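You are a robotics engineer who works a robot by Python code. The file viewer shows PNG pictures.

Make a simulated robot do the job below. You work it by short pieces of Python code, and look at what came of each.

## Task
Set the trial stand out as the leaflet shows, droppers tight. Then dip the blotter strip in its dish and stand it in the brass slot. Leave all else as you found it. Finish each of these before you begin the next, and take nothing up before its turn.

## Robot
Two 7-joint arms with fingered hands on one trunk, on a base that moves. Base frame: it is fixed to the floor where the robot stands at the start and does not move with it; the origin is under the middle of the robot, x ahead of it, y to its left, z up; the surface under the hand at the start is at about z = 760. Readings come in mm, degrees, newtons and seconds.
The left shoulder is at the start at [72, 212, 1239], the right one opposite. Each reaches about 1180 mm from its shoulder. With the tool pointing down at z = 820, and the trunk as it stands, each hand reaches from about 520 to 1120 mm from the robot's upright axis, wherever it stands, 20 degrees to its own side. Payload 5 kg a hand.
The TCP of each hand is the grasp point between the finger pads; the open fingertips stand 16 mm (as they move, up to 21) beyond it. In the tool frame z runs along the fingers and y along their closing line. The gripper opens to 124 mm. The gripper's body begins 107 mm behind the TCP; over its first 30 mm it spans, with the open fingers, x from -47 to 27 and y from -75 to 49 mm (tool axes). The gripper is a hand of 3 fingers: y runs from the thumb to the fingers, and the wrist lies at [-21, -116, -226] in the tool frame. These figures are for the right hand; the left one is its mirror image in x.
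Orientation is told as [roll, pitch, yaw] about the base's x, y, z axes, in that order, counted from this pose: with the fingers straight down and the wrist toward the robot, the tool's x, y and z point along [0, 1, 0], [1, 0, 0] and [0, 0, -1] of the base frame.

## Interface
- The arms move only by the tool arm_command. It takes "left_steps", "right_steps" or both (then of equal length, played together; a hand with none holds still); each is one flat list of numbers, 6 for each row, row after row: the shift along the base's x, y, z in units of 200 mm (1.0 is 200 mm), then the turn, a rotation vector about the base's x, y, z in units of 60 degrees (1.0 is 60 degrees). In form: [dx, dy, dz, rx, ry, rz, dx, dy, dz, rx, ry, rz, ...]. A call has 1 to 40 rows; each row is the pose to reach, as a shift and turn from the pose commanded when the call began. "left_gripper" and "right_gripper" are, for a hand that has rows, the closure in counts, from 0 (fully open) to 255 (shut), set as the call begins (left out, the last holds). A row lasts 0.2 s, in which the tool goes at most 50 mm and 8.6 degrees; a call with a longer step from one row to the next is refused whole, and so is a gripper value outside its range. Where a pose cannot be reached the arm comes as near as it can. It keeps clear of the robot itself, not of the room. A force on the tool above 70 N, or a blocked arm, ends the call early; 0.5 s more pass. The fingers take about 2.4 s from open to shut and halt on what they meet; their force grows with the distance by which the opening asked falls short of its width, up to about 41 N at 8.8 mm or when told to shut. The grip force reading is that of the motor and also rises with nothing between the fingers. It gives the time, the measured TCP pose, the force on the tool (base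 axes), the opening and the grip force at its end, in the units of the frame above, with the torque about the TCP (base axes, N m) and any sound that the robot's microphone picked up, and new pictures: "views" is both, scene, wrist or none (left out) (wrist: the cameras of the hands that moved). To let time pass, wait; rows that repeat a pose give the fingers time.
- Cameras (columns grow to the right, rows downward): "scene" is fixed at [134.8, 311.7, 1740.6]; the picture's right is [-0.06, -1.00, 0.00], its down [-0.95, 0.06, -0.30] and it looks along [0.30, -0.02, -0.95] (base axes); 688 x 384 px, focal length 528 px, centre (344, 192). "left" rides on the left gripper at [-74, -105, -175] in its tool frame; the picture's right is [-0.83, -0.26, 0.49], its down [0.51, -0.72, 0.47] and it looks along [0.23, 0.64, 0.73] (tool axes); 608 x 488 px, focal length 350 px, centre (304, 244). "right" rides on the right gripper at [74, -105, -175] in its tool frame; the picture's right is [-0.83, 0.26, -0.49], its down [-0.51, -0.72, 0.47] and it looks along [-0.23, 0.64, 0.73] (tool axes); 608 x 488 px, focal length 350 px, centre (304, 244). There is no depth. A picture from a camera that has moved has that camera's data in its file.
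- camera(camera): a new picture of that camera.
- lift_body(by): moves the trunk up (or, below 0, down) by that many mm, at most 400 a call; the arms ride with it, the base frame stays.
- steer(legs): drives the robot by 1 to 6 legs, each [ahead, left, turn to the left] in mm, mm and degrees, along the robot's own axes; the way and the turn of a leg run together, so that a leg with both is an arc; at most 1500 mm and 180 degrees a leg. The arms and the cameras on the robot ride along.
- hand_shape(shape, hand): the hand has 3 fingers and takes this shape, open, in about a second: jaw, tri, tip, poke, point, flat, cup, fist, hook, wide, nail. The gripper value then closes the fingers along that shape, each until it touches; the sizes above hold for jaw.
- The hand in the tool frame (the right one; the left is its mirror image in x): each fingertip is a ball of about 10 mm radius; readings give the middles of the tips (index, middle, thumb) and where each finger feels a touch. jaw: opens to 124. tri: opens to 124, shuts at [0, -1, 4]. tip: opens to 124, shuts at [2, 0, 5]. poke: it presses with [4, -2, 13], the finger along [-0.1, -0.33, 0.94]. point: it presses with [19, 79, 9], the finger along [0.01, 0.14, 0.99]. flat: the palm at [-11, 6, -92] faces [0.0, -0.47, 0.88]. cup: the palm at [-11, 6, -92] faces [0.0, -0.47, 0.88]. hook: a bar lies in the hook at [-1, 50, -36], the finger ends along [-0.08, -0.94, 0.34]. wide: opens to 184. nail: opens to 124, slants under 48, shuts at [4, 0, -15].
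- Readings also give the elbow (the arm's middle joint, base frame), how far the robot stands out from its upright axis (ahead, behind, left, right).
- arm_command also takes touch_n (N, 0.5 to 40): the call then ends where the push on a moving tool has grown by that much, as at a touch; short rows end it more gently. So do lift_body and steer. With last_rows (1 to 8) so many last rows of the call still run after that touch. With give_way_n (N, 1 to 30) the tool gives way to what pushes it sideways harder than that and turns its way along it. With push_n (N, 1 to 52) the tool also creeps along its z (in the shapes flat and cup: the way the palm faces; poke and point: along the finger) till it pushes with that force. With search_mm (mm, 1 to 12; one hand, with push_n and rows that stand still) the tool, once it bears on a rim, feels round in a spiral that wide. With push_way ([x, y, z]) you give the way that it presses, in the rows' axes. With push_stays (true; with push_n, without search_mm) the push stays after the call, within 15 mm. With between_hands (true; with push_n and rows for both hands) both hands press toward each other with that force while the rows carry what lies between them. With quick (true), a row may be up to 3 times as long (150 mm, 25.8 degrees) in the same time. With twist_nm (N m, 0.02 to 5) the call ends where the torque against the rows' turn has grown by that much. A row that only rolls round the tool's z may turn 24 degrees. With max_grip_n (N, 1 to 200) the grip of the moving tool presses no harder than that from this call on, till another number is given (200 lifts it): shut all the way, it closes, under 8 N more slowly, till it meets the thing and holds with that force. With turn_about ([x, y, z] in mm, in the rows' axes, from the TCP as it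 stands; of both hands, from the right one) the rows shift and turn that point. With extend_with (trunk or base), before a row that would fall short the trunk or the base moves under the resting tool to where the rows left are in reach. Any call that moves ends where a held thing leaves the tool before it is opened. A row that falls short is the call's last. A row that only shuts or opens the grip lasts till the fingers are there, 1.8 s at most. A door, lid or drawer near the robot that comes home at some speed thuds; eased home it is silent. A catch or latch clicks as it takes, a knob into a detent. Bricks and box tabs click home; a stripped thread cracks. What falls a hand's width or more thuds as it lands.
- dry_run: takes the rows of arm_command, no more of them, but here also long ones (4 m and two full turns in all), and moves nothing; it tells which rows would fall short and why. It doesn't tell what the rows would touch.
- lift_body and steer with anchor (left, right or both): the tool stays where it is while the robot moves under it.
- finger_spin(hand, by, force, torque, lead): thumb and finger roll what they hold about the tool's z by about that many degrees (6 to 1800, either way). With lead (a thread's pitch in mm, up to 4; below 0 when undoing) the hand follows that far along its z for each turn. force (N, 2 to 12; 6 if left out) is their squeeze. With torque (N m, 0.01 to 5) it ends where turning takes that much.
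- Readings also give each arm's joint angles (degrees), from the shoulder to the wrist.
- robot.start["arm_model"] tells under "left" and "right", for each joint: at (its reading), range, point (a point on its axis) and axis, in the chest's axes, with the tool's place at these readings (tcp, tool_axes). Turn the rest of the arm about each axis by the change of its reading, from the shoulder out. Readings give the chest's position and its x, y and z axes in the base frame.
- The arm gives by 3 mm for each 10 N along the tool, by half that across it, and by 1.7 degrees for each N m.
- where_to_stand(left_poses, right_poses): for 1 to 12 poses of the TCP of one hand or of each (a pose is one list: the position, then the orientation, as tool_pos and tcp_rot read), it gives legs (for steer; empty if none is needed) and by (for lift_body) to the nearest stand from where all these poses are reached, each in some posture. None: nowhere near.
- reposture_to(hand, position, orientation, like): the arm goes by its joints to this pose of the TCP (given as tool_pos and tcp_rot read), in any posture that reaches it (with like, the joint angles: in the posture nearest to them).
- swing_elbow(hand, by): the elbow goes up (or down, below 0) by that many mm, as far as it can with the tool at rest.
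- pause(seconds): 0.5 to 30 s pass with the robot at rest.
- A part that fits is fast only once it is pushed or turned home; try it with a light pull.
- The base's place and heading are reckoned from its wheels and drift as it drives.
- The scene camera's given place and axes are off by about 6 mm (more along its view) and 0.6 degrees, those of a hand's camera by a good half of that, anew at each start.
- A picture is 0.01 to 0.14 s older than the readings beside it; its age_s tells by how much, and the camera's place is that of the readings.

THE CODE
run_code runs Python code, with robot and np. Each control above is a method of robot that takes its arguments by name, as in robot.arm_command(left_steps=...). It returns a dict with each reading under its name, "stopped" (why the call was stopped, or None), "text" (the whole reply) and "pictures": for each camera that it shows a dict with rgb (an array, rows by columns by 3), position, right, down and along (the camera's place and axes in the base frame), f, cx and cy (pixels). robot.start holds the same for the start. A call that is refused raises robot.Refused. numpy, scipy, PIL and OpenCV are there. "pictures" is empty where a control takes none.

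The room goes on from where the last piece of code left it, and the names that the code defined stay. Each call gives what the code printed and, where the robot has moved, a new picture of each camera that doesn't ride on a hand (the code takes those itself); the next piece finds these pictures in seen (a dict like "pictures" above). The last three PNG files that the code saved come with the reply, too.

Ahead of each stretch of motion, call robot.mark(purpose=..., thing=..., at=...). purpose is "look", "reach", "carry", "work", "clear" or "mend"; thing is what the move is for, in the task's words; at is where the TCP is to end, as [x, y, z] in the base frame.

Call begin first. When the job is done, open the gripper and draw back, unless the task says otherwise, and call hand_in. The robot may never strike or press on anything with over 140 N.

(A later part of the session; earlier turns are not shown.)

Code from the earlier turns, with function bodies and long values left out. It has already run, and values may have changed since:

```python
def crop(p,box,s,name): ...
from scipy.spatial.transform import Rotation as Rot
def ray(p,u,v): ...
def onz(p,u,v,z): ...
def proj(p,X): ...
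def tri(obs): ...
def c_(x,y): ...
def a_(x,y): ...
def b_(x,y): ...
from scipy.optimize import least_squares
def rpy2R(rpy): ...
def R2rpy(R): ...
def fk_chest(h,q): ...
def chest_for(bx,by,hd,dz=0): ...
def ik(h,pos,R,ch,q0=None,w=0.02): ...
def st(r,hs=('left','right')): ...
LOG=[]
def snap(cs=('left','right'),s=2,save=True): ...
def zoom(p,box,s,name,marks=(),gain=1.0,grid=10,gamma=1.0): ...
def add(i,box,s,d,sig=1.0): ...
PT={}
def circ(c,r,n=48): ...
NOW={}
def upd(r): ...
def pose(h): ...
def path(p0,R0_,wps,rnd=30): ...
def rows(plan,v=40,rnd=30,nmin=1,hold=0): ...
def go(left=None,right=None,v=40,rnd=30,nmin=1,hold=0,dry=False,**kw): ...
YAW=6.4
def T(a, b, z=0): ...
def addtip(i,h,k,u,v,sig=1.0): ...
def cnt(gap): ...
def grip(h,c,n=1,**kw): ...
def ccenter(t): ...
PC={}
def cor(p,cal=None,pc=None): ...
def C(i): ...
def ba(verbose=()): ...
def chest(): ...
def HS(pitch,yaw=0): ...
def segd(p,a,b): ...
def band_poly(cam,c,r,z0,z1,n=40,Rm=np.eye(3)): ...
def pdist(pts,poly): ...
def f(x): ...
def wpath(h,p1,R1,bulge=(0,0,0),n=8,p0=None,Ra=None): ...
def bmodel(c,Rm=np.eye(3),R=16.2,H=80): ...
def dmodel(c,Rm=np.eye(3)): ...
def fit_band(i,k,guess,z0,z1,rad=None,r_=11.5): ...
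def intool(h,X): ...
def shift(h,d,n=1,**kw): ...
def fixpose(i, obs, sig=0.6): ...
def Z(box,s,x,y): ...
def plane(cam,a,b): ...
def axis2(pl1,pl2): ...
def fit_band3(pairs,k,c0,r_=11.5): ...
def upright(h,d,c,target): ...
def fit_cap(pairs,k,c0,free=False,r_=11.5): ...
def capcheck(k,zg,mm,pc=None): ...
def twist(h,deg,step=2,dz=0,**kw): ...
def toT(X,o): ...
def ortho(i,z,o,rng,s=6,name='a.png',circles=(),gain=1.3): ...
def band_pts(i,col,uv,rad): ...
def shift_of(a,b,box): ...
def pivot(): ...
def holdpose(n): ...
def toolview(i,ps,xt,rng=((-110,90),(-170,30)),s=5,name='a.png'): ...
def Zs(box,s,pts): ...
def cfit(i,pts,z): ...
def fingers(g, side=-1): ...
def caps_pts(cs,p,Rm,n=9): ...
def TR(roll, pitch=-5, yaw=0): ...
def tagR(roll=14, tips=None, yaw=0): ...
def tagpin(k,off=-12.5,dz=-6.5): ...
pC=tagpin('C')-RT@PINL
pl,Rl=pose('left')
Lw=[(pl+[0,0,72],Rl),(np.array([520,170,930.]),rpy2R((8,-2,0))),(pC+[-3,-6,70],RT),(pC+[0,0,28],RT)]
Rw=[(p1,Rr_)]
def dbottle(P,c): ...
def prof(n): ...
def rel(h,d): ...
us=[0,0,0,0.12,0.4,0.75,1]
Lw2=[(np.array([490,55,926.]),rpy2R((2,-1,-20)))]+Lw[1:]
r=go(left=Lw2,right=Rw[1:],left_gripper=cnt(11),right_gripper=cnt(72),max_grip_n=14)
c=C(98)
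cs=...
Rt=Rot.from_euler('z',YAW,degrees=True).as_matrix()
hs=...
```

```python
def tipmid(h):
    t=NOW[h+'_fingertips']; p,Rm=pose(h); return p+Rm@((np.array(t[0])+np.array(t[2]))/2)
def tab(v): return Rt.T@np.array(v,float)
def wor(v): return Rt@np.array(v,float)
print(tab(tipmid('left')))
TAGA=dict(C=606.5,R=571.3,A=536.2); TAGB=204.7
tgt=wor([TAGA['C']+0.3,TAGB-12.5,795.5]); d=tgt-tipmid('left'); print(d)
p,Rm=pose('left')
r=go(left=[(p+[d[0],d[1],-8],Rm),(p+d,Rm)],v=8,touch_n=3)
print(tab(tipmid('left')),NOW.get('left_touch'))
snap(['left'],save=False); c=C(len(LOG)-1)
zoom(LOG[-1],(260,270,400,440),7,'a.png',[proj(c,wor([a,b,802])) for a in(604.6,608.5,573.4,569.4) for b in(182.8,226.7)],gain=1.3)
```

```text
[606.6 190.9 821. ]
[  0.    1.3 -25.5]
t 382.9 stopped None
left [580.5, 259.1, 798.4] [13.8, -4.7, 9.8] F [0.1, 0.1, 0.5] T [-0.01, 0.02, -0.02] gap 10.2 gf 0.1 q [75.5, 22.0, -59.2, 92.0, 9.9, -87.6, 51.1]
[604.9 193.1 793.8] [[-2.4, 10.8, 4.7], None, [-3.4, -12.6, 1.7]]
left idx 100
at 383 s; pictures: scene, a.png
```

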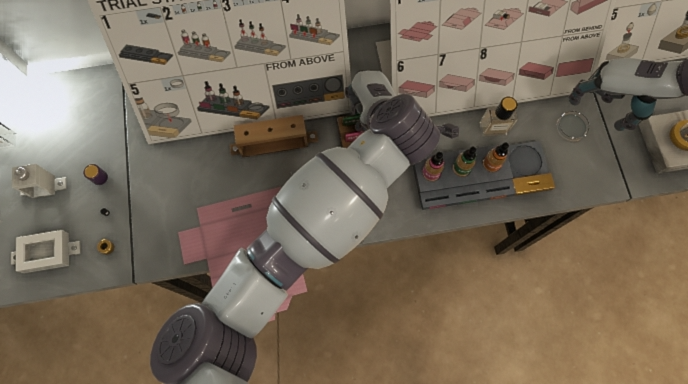

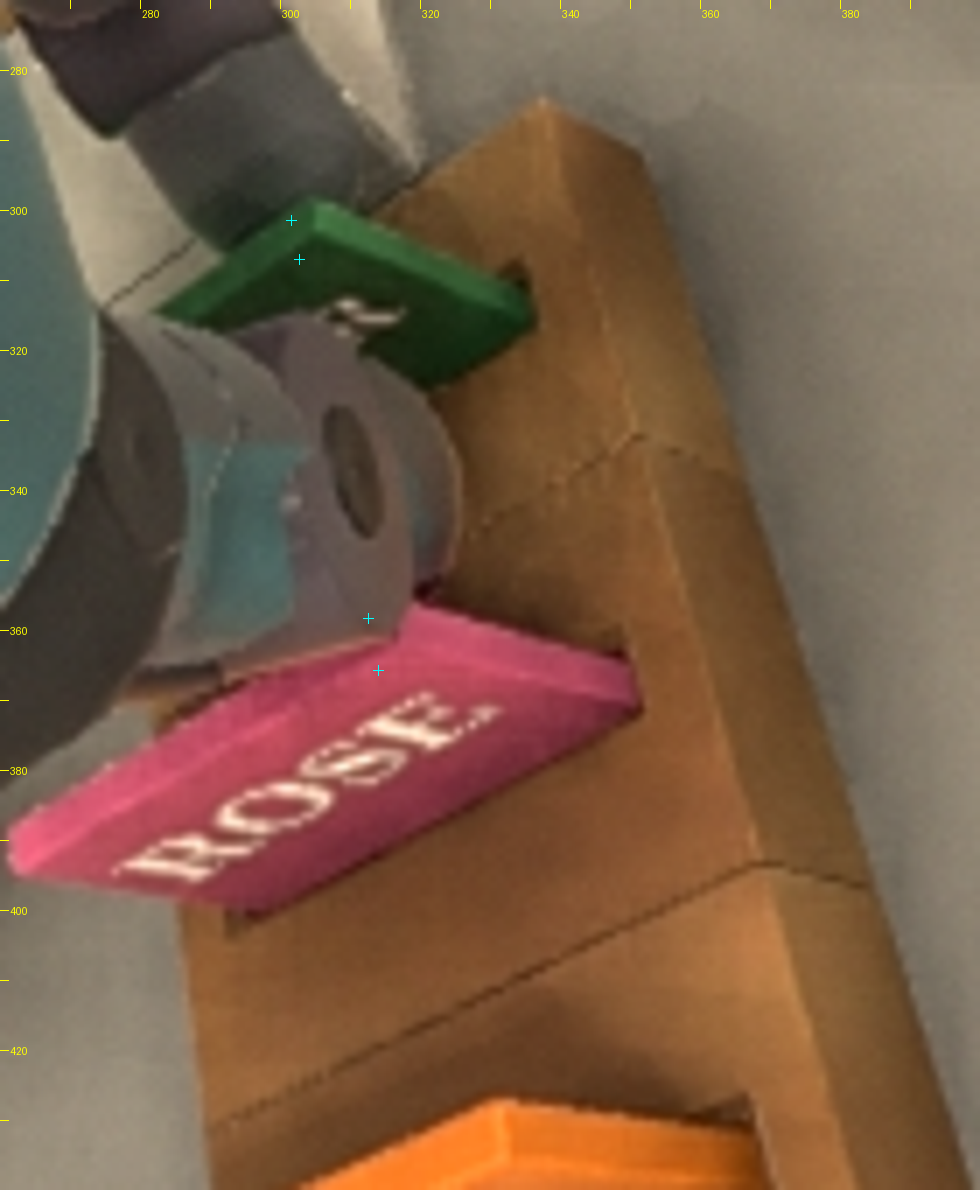

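```python
def truepose(i,h,obs,sig=0.5):
    # tool pose implied by the picture (translation free, rotation held near the reading)
    cam=cor(LOG[i]); 
    def mk(x):
        Rq=Rot.from_rotvec(np.radians(x[3:])).as_matrix(); c2=dict(cam); c2['position']=cam['position']+x[:3]
        for k in('right','down','along'): c2[k]=Rq@cam[k]
        return c2,Rq
    s=least_squares(lambda x:np.r_[np.concatenate([(proj(mk(x)[0],X)-uv)/sig for X,uv in obs]),x/[2,2,2,.2,.2,.2]],np.zeros(6),loss='soft_l1')
    c2,Rq=mk(s.x); p,Rm=pose(h); pt=c2['position']+Rq@(p-cam['position'])
    print('corr',np.round(s.x,2),'res',np.round(s.fun[:-6]*sig,1),'tcp err',np.round(pt-p,1)); return c2,pt,Rq@Rm
HP=dict(br=wor([624.4,175.7,774.5]),s1r=wor([589.2,175.7,774.5]),s2r=wor([554.2,175,774.5]),Cbr=wor([608.5,183.2,802]),Cfr=wor([604.6,182.7,802]),Rbr=wor([573.4,182.8,802]),Rfr=wor([569.5,182.8,802]),Rbl=wor([572.9,226.5,802]),Rfl=wor([569.1,226.7,802]),Abr=wor([538.1,182.1,802]),Afr=wor([534.7,182.7,802]),Abl=wor([537.7,226.3,802]),Afl=wor([534.2,226.3,802]),fr=wor([519.4,175.3,774.5]))
ob=dict(br=(542,98),s1r=(645,432),s2r=(768,862),Rfl=(12,872),Rbl=(8,832),Abr=(505,1098),Cbr=(316,198),Cfr=(322,235))
c2,pt,Rq=truepose(100,'left',[(HP[k],Zs((260,270),7,[v])[0]) for k,v in ob.items()])
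t=NOW['left_fingertips']; print(t,[np.round(tab(pt+Rq@np.array(t[j])),1) for j in(0,2)])
```

```text
corr [-1.6  2.2  0.3  0.1  0.1 -0.1] res [ 0.2  0.7 -0.7  1.4  0.2  0.1  0.1 -0.2  0.3 -1.4  0.1  0.3 -0.9 -0.4  0.  -0.4] tcp err [-1.6  2.3  0.4]
[[-2.4, 14.9, 4.4], [12.6, -3.6, -56.8], [0.9, -17.4, 4.6]] [array([619.7, 194.9, 795.1]), array([587.3, 196.3, 793.1])]
at 383 s; pictures: none, as the robot has not moved
```

```python
r=shift('left',wor([2.6,-2.5,1.2]),n=4,left_gripper=255,max_grip_n=14)
snap(['left'],save=False); i=len(LOG)-1; c=C(i)
zoom(LOG[-1],(260,270,400,440),7,'a.png',[proj(c,wor([a,b,802])) for a in(604.6,608.5,573.4,569.4) for b in(182.8,226.7)],gain=1.3)
```

```text
t 386.7 stopped None
left [583.0, 255.8, 799.5] [13.9, -4.7, 9.9] F [0.1, 0.1, 0.1] T [-0.03, 0.06, 0.01] gap 0.2 gf 13.6 q [75.8, 21.6, -59.2, 91.6, 9.9, -87.7, 51.1]
[[-4.0, 8.3, 4.5], [12.9, -4.9, -64.3], [-0.2, -9.3, 2.8]] [[-3.0, 2.1, 4.9], None, [-0.6, -2.1, 3.8]] []
left idx 101
at 387 s; pictures: scene, a.png
```

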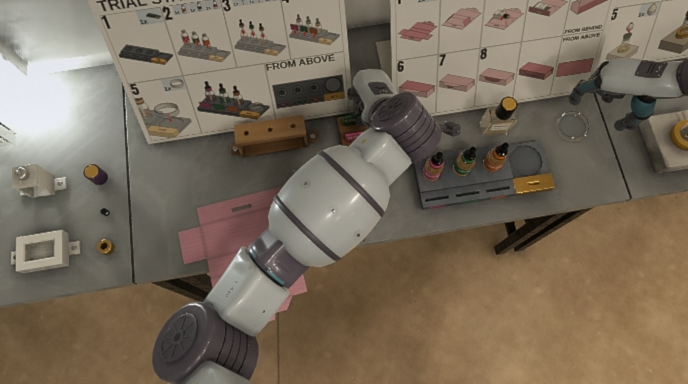

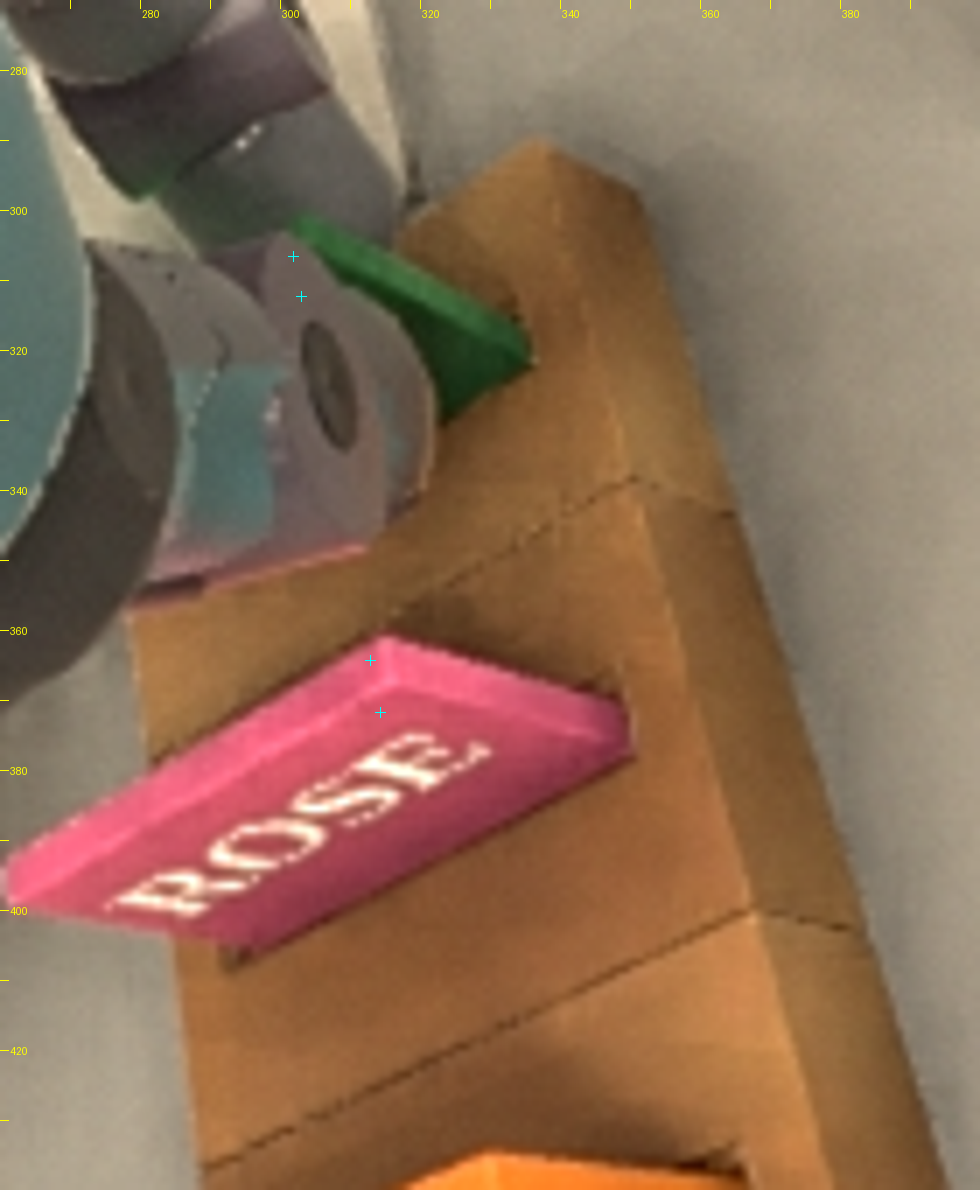

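```python
ob=dict(br=(540,140),s1r=(640,478),s2r=(762,910),Rfl=(8,902),Rbr=(380,634),Rfr=(388,684),Abr=(495,1150))
c2,pt,Rq=truepose(101,'left',[(HP[k],Zs((260,270),7,[v])[0]) for k,v in ob.items()])
print('true tcp',tab(pt))
SL={k:(PT[k+'l']+PT[k+'r'])/2 for k in('s1','s2','s3')}; print({k:tab(v) for k,v in SL.items()})
p,Rm=pose('left'); offb=tab(pt)[1]-TAGB; print(offb)
hov=wor(tab(SL['s2'])*[1,1,0]+[-3,offb,829])
robot.mark(purpose='carry',thing='cedar name tag',at=[float(v) for v in hov+[3,0,-27]])
Lw=[(p+[0,0,58],Rm),(np.array([400,232,858.]),Rm),(np.array([392,90,845.]),Rm),(hov,Rm)]
f_,l_=path(p,Rm,Lw,35); w=99
for t in np.linspace(0,l_,80):
    p_,R_=f_(t); P,Rr=caps_pts(fingers(0),p_,R_); w=min(w,min((dbottle(P,PT[k])-Rr).min() for k in('h1','h2','h3')))
print('min clear',w)
go(left=Lw,v=32,rnd=35,dry=True)
if w>3:
    r=go(left=Lw,v=32,rnd=35); print(NOW['left_fingertips'],r.get('left_touch'))
    snap()
```

```text
corr [-1.4  1.1  0.1  0.1 -0.   0.1] res [-0.  -0.3 -0.8  0.5 -0.3 -0.3 -0.2  0.8  0.8 -0.2  1.1 -0.1 -0.1  0.1] tcp err [-1.7  1.5  0.4]
true tcp [606.3 191.  799.9]
{'s1': array([421.1,  75.3, 779.6]), 's2': array([420.9,  15.6, 779.5]), 's3': array([421.2, -44.6, 779.5])}
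-13.74935815047806
min clear 11.774433573695177
every row is in reach
left fingertips at the last pose, as now bent (base frame): [[426.0, 47.0, 825.0], [408.0, 43.0, 901.0], [407.0, 47.0, 827.0]]
t 391.3 stopped None
left [415.5, 46.6, 831.2] [14.0, -4.6, 9.9] F [-0.1, 0.2, 0.3] T [-0.02, 0.01, 0.04] gap 0.2 gf 13.6 q [72.1, 7.3, -68.7, 106.0, 0.6, -112.5, 62.2]
  > left_touch: [[-3.5, 2.6, 4.3], -, [-2.8, -2.0, 3.9]]
[[-3.7, 8.8, 4.2], [13.3, -3.4, -71.0], [-0.2, -9.3, 2.8]] [[-3.5, 2.6, 4.3], None, [-2.8, -2.0, 3.9]]
left idx 102
right idx 103
at 392 s; pictures: scene, left.png, right.png
```

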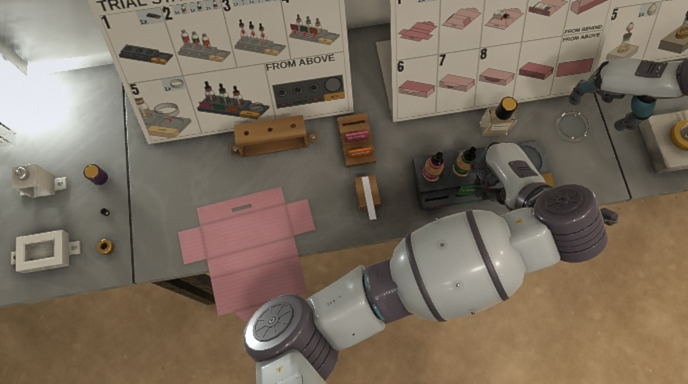

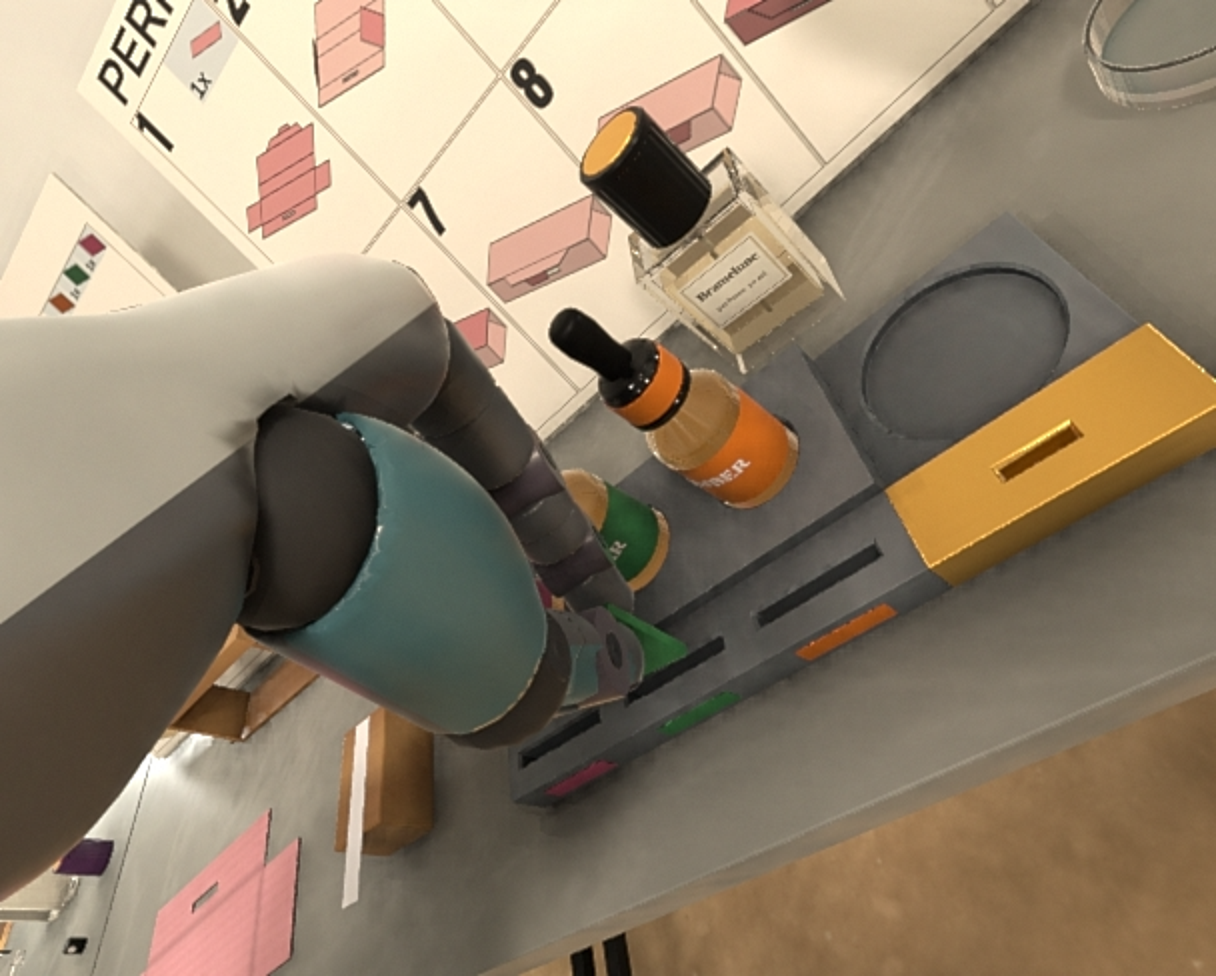

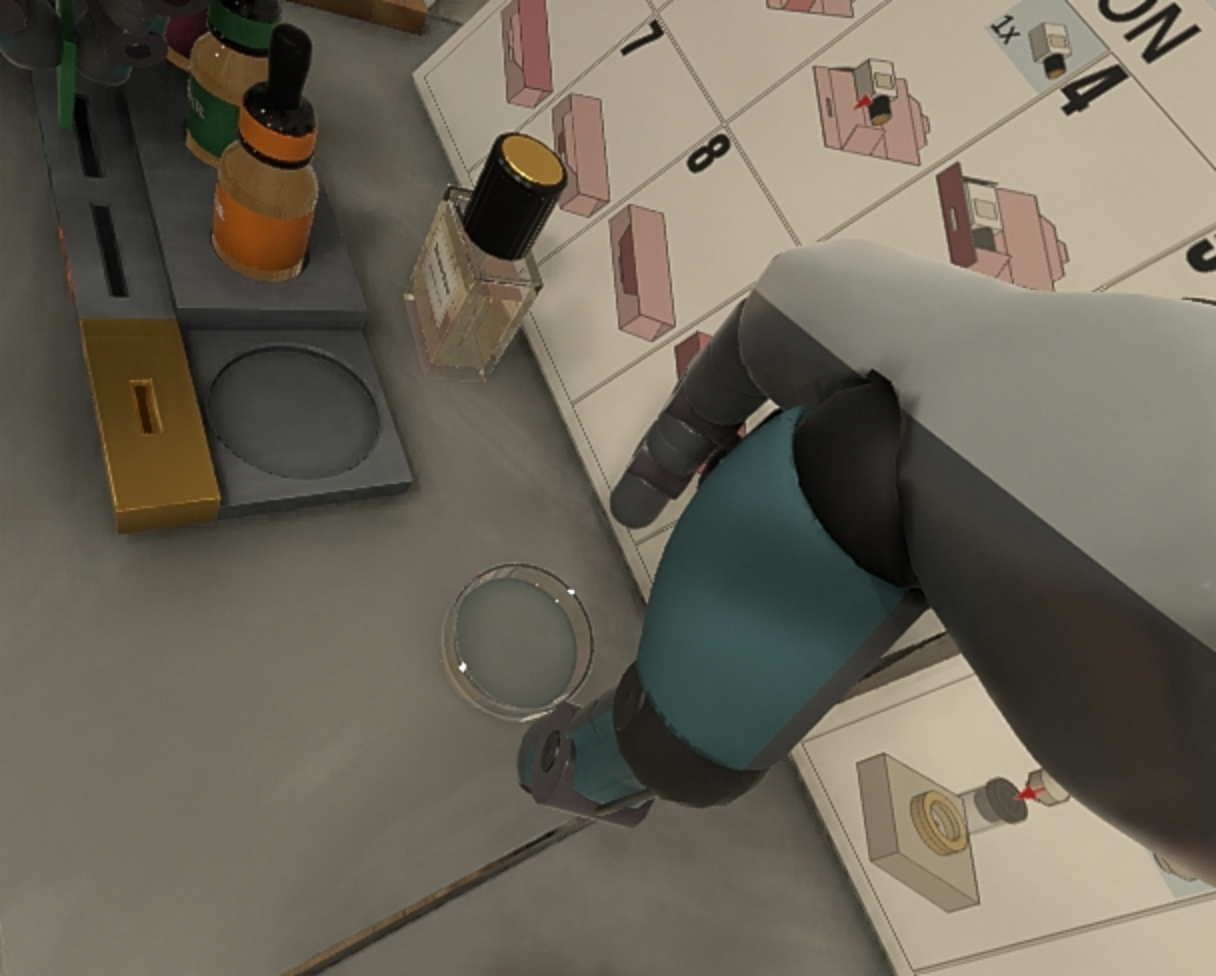

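```python
zoom(LOG[102],(250,280,390,400),8,'a.png',gain=1.8,gamma=0.85)
zoom(LOG[103],(0,0,100,165),8,'b.png',gain=2.2,gamma=0.85)
zoom(LOG[102],(360,150,608,340),5,'c.png',gain=1.4)
```

```text
at 392 s; pictures: a.png, b.png, c.png
```

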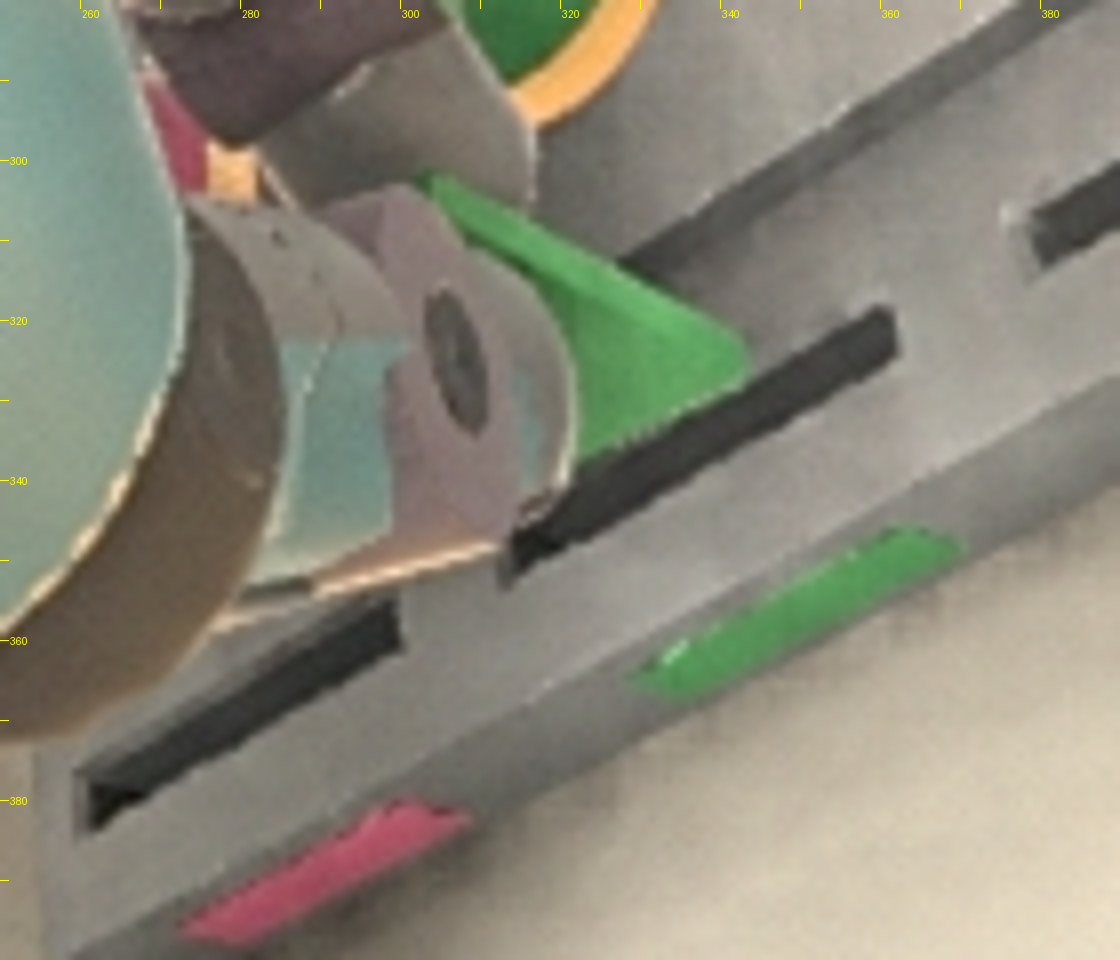

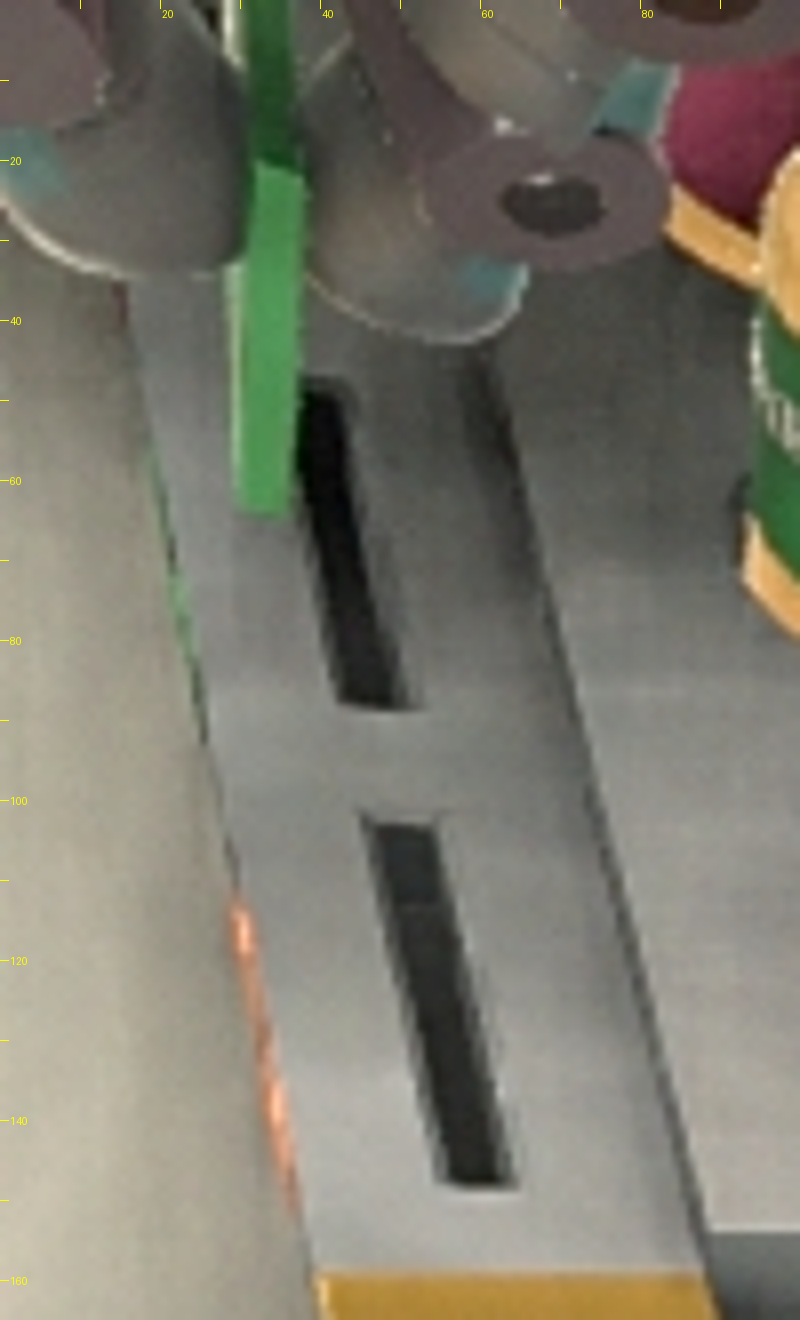

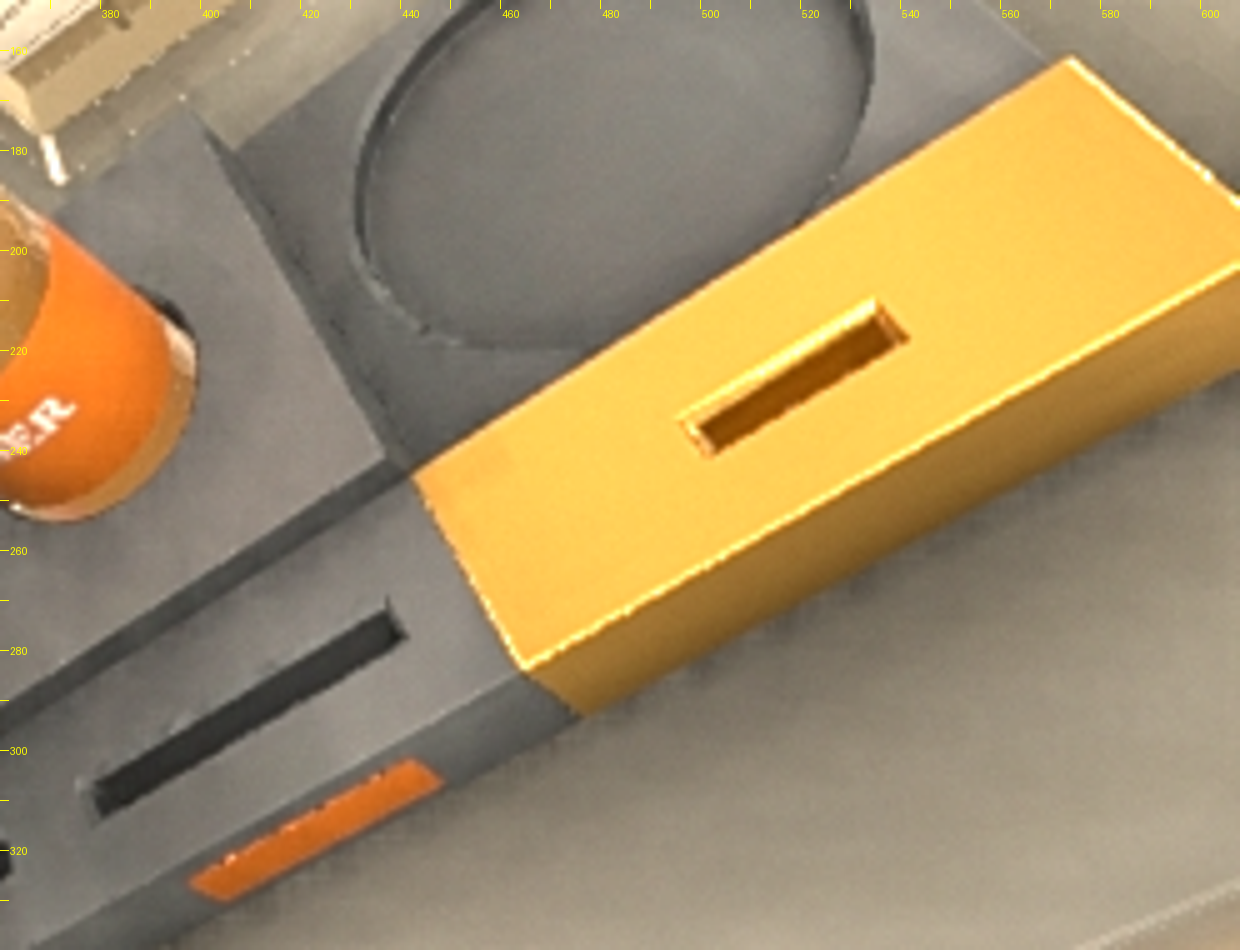

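```python
def uvs(o,s,d): return {k:Zs(o,s,[v])[0] for k,v in d.items()}
oL={**uvs((360,150),5,dict(bBL=(412,472),bFL=(524,668),bBR=(1072,57),qBL=(675,420),qFL=(712,458),qFR=(910,338),qBR=(875,297),uFR=(386,456),uBR=(185,97),s3FR=(410,636),s3FL=(100,825))),
    **uvs((250,280),8,dict(s2FR=(903,355),s2FL=(507,588),s1FR=(403,648),s1FL=(88,835)))}
oR={**uvs((0,0),8,dict(s2FR=(337,708),s2BR=(424,711),s3FR=(437,1188),s3BR=(520,1189),s3FL=(358,808),s3BL=(447,812),bFL=(316,1274),bBL=(706,1272))),
    **{k:v+[0,-0.3] for k,v in uvs((0,0),4.5,dict(bFR=(262,1151),bBR=(494,1123),qFL=(290,853),qBL=(342,850),qFR=(317,981),qBR=(369,977),uFR=(397,692),uBR=(828,698),pBR=(930,1080),s1FR=(137,160),s1BR=(184,166))).items()}}
def stand_pts(g):
    sw,sl,bf,bb,bl,br,qa,qb,qw,ql,ub,uz,pz=g; D={}
    for k,b in(('s1',60),('s2',0),('s3',-60)):
        for f_,a in(('F',-sw),('B',sw)):
            for s_,bb_ in(('L',sl),('R',-sl)): D[k+f_+s_]=(a,b+bb_,0)
    for f_,a in(('F',bf),('B',bb)):
        for s_,b in(('L',bl),('R',br)): D['b'+f_+s_]=(a,b,0)
    for f_,a in(('F',-qw),('B',qw)):
        for s_,b in(('L',ql),('R',-ql)): D['q'+f_+s_]=(qa+a,qb+b,0)
    D['uFR']=(bb,bl,uz);D['uBR']=(ub,bl,uz);D['pBR']=(ub,br,pz)
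    return {k:np.array(v,float) for k,v in D.items()}
g0=np.array([4,24,-14,16,-93,-171,1,-132,4,11,88,6,-8.])
def sw_(x,P): return Rot.from_euler('z',x[2],degrees=True).apply(P)+[x[0],x[1],x[3]]
def f(x):
    D=stand_pts(x[4:17]); res=[]
    for i,o,pc in((102,oL,x[17:23]),(103,oR,x[23:29])):
        cam=cor(LOG[i],pc=pc); res+=[(proj(cam,sw_(x,D[k]))-v)/0.5 for k,v in o.items()]; res.append(pc/[1.5,1.5,1.5,.25,.25,.25])
    return np.r_[np.concatenate(res),(x[3]-779.5)/0.7]
s=least_squares(f,np.r_[SL['s2'][:2],YAW,779.5,g0,np.zeros(12)],loss='soft_l1')
np.set_printoptions(precision=2,suppress=True)
print(s.x[:4],s.x[4:17],s.x[17:23],s.x[23:29],np.abs(s.fun).max(),np.std(s.fun)); print(np.round(s.fun*.5,1))
SX=s.x[:4].copy(); SG=s.x[4:17].copy(); PC[102]=s.x[17:23]; PC[103]=s.x[23:29]; SD=stand_pts(SG)
def tolocal(P): return Rot.from_euler('z',-SX[2],degrees=True).apply(np.array(P)-[SX[0],SX[1],SX[3]])
def tagc(x,H):
    Rq=Rot.from_rotvec(np.radians(x[3:6]))
    return {f_+s_+t_:sw_(SX,Rq.apply([a,b,z])+x[:3]) for f_,a in(('f',-2),('b',2)) for s_,b in(('l',22),('r',-22)) for t_,z in(('t',H),('b',0))}
def lined(cam,A,B,uv):
    a,b=proj(cam,A),proj(cam,B); d=(b-a)/np.linalg.norm(b-a); return d[0]*(uv[1]-a[1])-d[1]*(uv[0]-a[0])
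def fit_tag(obs,H=None,x0=(0,0,12,0,0,0),pri=6):
    def f(x):
        Q=tagc(x,H or x[6]); res=[]
        for i,k,uv in obs:
            if '-' in k: a,b=k.split('-'); res.append([lined(C(i),Q[a],Q[b],uv)/.4])
            else: res.append((proj(C(i),Q[k])-uv)/.5)
        return np.r_[np.concatenate(res),x[3:6]/pri,(x[6]-38)/10]
    s=least_squares(f,np.r_[x0,38],loss='soft_l1'); sd=np.sqrt(np.diag(np.linalg.inv(s.jac.T@s.jac)))
    print('tag bottom centre',s.x[:3],'rot(roll,pitch,yaw)',s.x[3:6],'H',s.x[6],'sd',sd,'res',np.round(s.fun[:-4]*.5,1)); return s.x
A_=lambda u,v:Zs((250,280),8,[(u,v)])[0]; B_=lambda u,v:Zs((0,0),8,[(u,v)])[0]
tx=fit_tag([(102,'brt',A_(432,172)),(102,'brb',A_(742,338)),(102,'frb',A_(752,372)),(102,'frb-flb',A_(578,462)),(102,'frt-frb',A_(470,240)),(102,'brt-brb',A_(600,257)),
 (103,'frt',B_(256,162)),(103,'brt',B_(305,172)),(103,'frb',B_(238,516)),(103,'brb',B_(290,520)),(103,'brt-blt',B_(292,5)),(103,'frt-flt',B_(243,5)),(103,'frb-flb',B_(227,310))])
print('tcp local',tolocal(pose('left')[0]+PC[102][:3]))
Q=tagc(tx,tx[6])
zoom(LOG[102],(250,280,390,400),8,'a.png',[proj(C(102),v) for v in Q.values()]+[proj(C(102),sw_(SX,v)) for v in SD.values()],gain=1.8,gamma=0.85)
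zoom(LOG[103],(0,0,100,165),8,'b.png',[proj(C(103),v) for v in Q.values()]+[proj(C(103),sw_(SX,v)) for v in SD.values()],gain=2.2,gamma=0.85)
```

```text
[418.86  59.05   6.06 779.61] [   3.44   23.17  -13.6    15.96  -92.84 -170.41    0.53 -131.47    3.28   11.23   88.      6.84   -6.13] [ 0.57  0.44 -0.51  0.03  0.13  0.02] [-0.57 -0.44 -0.   -0.06  0.04  0.07] 2.576179389990102 0.7299409524919911
[ 0.1  0.4 -0.   0.  -0.1 -0.2 -0.2 -0.5 -1.3  0.5  0.6  0.1 -0.  -0.2  0.1 -0.8  0.2  0.4 -0.   0.9 -0.5 -0.3  0.3 -0.1  0.3 -0.2  0.2 -0.  -0.6
  0.2  0.2  0.1 -0.2  0.1  0.3  0.  -0.2 -0.5 -0.4  0.2  0.1 -0.1  0.9  0.  -0.1  0.  -0.4  0.5  0.1 -0.4 -0.3  0.2 -0.   0.1  0.1 -0.3  0.3  0.9
 -0.3  1.2  0.1 -0.4 -0.3 -0.3 -0.  -0.2  0.3  0.1  0.1  0.   0.3 -0.3  0.1  0.2 -0.2 -0.1 -0.  -0.1  0.1  0.1  0.1]
tag bottom centre [-5.41  1.81 18.11] rot(roll,pitch,yaw) [-1.15  5.41 -4.86] H 34.751667058263436 sd [0.19 0.56 0.37 1.28 0.51 0.56 0.74] res [-0.2  0.   0.4 -0.8 -0.1  0.6  0.3  0.3 -0.1 -1.  -0.3  0.4  0.8  0.1 -1.1  0.4  0.1 -0.5  0.7 -0.1]
tcp local [ -4.03 -11.65  51.08]
at 392 s; pictures: a.png, b.png
```

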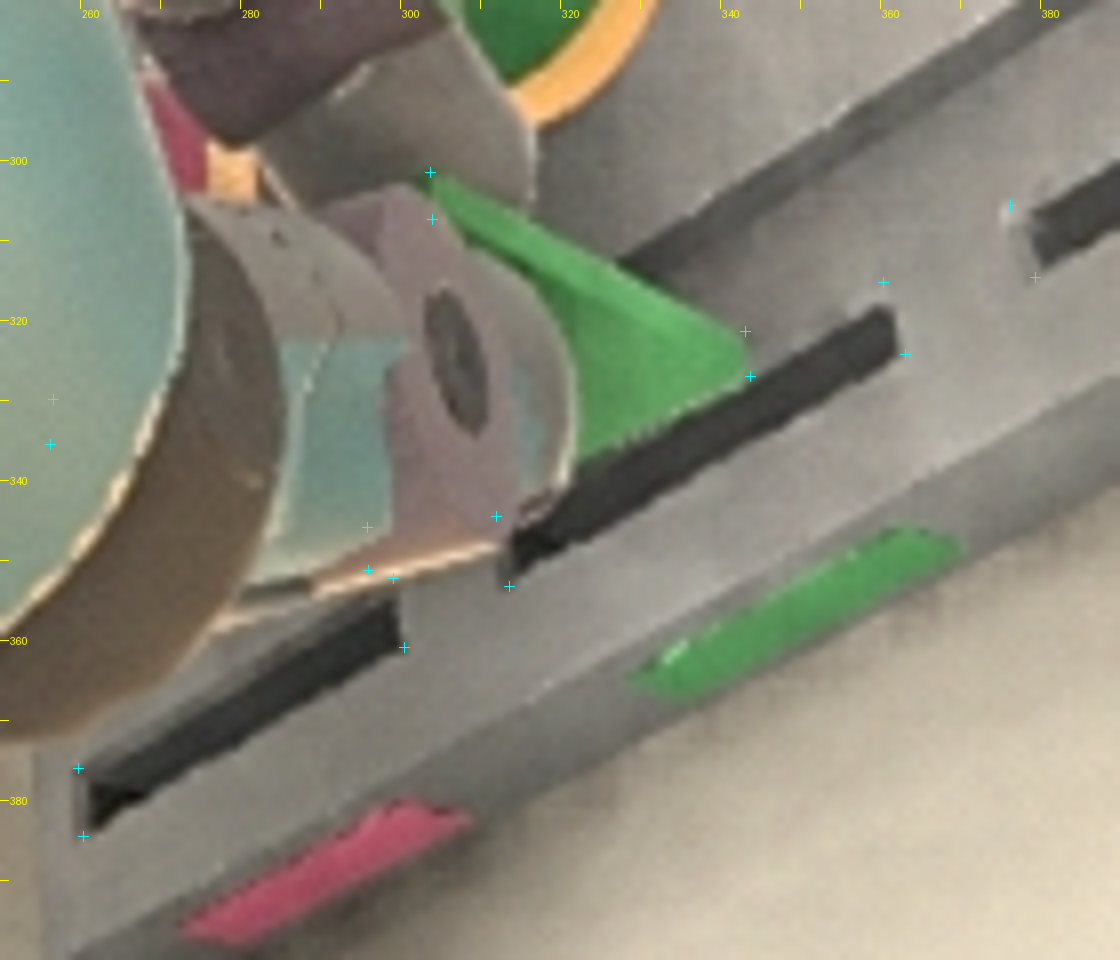

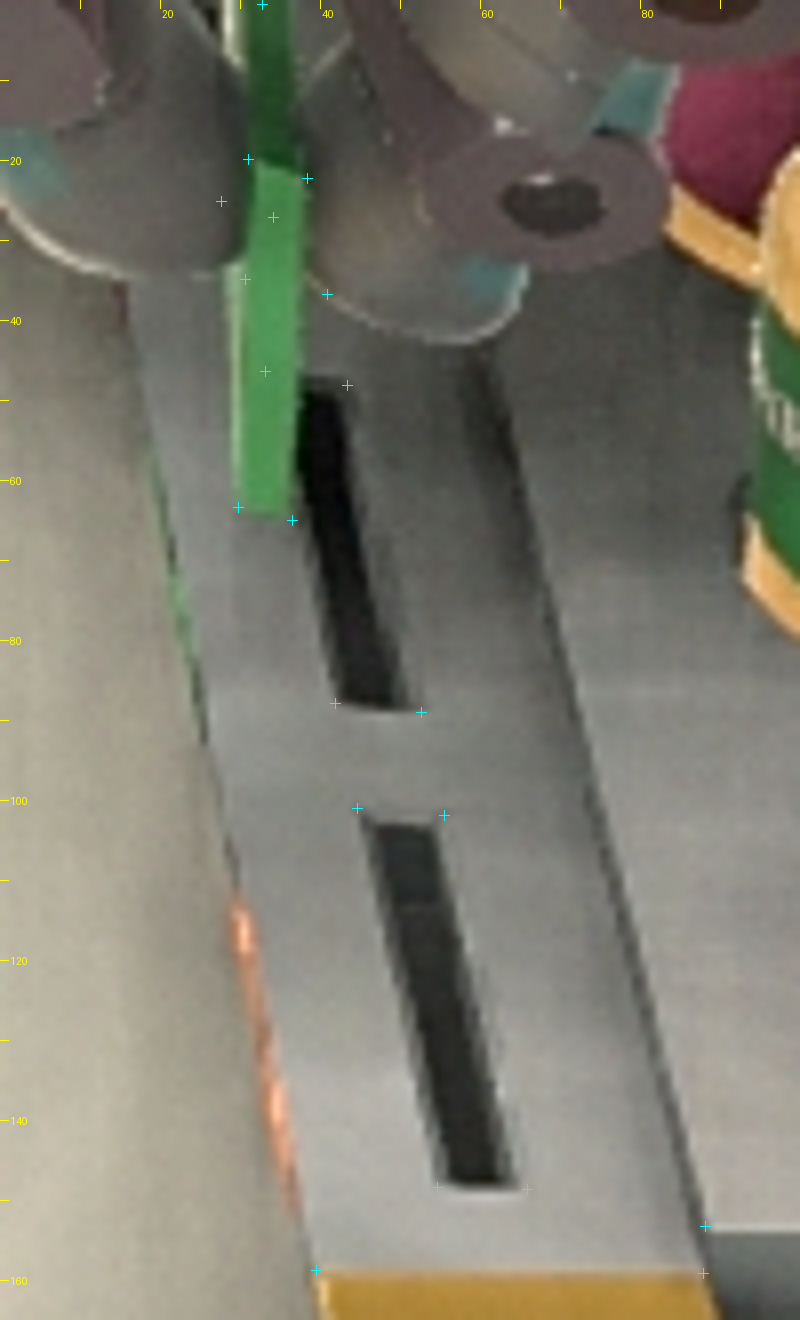

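```python
def tagmove(tx,tgt,i):
    # pose of the left TCP that puts the tag upright with its bottom centre at tgt (stand frame); i: picture with this pose
    p,Rm=pose('left'); ptrue=p+PC[i][:3]; Rz=Rot.from_euler('z',SX[2],degrees=True).as_matrix()
    Rc=Rz@Rot.from_rotvec(np.radians(tx[3:6])).as_matrix().T@Rz.T
    return sw_(SX,np.array(tgt,float))+Rc@(ptrue-sw_(SX,tx[:3]))-PC[i][:3],Rc@Rm
p1_,R1_=tagmove(tx,(0,0,4.5),102); print(p1_,R2rpy(R1_))
for dz in(0,-16):
    print(ik('left',p1_+[0,0,dz],R1_,chest(),np.array(NOW['left_joint angles']))[:2])
    P,Rr=caps_pts(fingers(8),p1_+[0,0,dz],R1_); print([round((dbottle(P,sw_(SX,np.array([51.3,b,0])))-Rr).min(),1) for b in(60,0,-60)])
go(left=[(p1_,R1_),(p1_+[0,0,-16],R1_)],v=12,dry=True)
```

```text
[419.21  44.54 817.35] [ 14.56 -10.1   14.69]
(array([  71.52,    6.1 ,  -72.02,  103.83,   -6.07, -113.82,   67.19]), np.float64(0.0009437823943222025))
[np.float64(53.3), np.float64(7.0), np.float64(15.4)]
(array([  70.69,    6.33,  -72.63,  102.84,   -6.63, -112.43,   67.93]), np.float64(0.0010487238629992535))
[np.float64(51.9), np.float64(6.1), np.float64(11.8)]
every row is in reach
left fingertips at the last pose, as now bent (base frame): [[430.0, 46.0, 796.0], [406.0, 37.0, 871.0], [411.0, 45.0, 796.0]]
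at 395 s; pictures: scene
```

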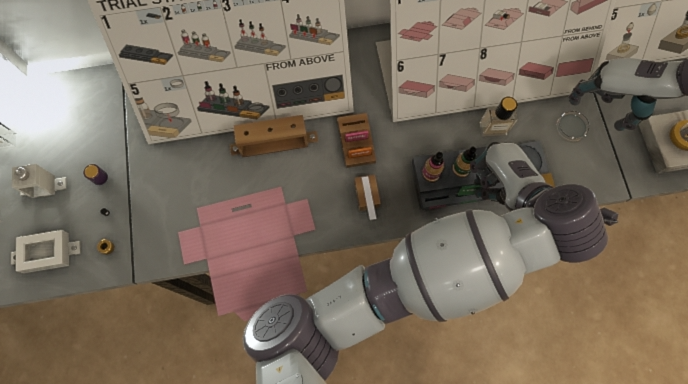

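```python
r=go(left=[(p1_,R1_)],v=10); print(NOW['left_fingertips'],r.get('left_touch'))
snap(save=False); iL,iR=len(LOG)-2,len(LOG)-1
def tagview(iL,iR,Q=None,boxL=(250,280,390,400),boxR=(0,0,100,165)):
    ms=list(SD.values())
    zoom(LOG[iL],boxL,8,'a.png',([proj(C(iL),v) for v in Q.values()] if Q else [])+[proj(C(iL),sw_(SX,v)) for v in ms],gain=1.8,gamma=0.85)
    zoom(LOG[iR],boxR,8,'b.png',([proj(C(iR),v) for v in Q.values()] if Q else [])+[proj(C(iR),sw_(SX,v)) for v in ms],gain=2.2,gamma=0.85)
PC[iR]=PC[103]; PC[iL]=PC[102]
tagview(iL,iR,tagc(np.array([0,0,4.5,0,0,0]),35))
zoom(LOG[iL],(360,150,608,340),5,'c.png',[proj(C(iL),sw_(SX,v)) for v in SD.values()],gain=1.4)
```

```text
t 398.9 stopped None
left [419.8, 46.1, 817.6] [14.2, -9.9, 14.6] F [0.3, 0.6, -0.7] T [-0.02, 0.01, 0.03] gap 0.2 gf 14.2 q [71.7, 6.5, -71.9, 103.9, -5.4, -113.3, 67.4]
  > left_touch: [[-2.9, 1.7, 4.1], -, [-2.4, -2.1, 3.4]]
[[-3.7, 8.8, 4.2], [13.3, -3.4, -71.0], [-0.2, -9.3, 2.8]] [[-2.9, 1.7, 4.1], None, [-2.4, -2.1, 3.4]]
left idx 104
right idx 105
at 399 s; pictures: scene, a.png, b.png, c.png
```

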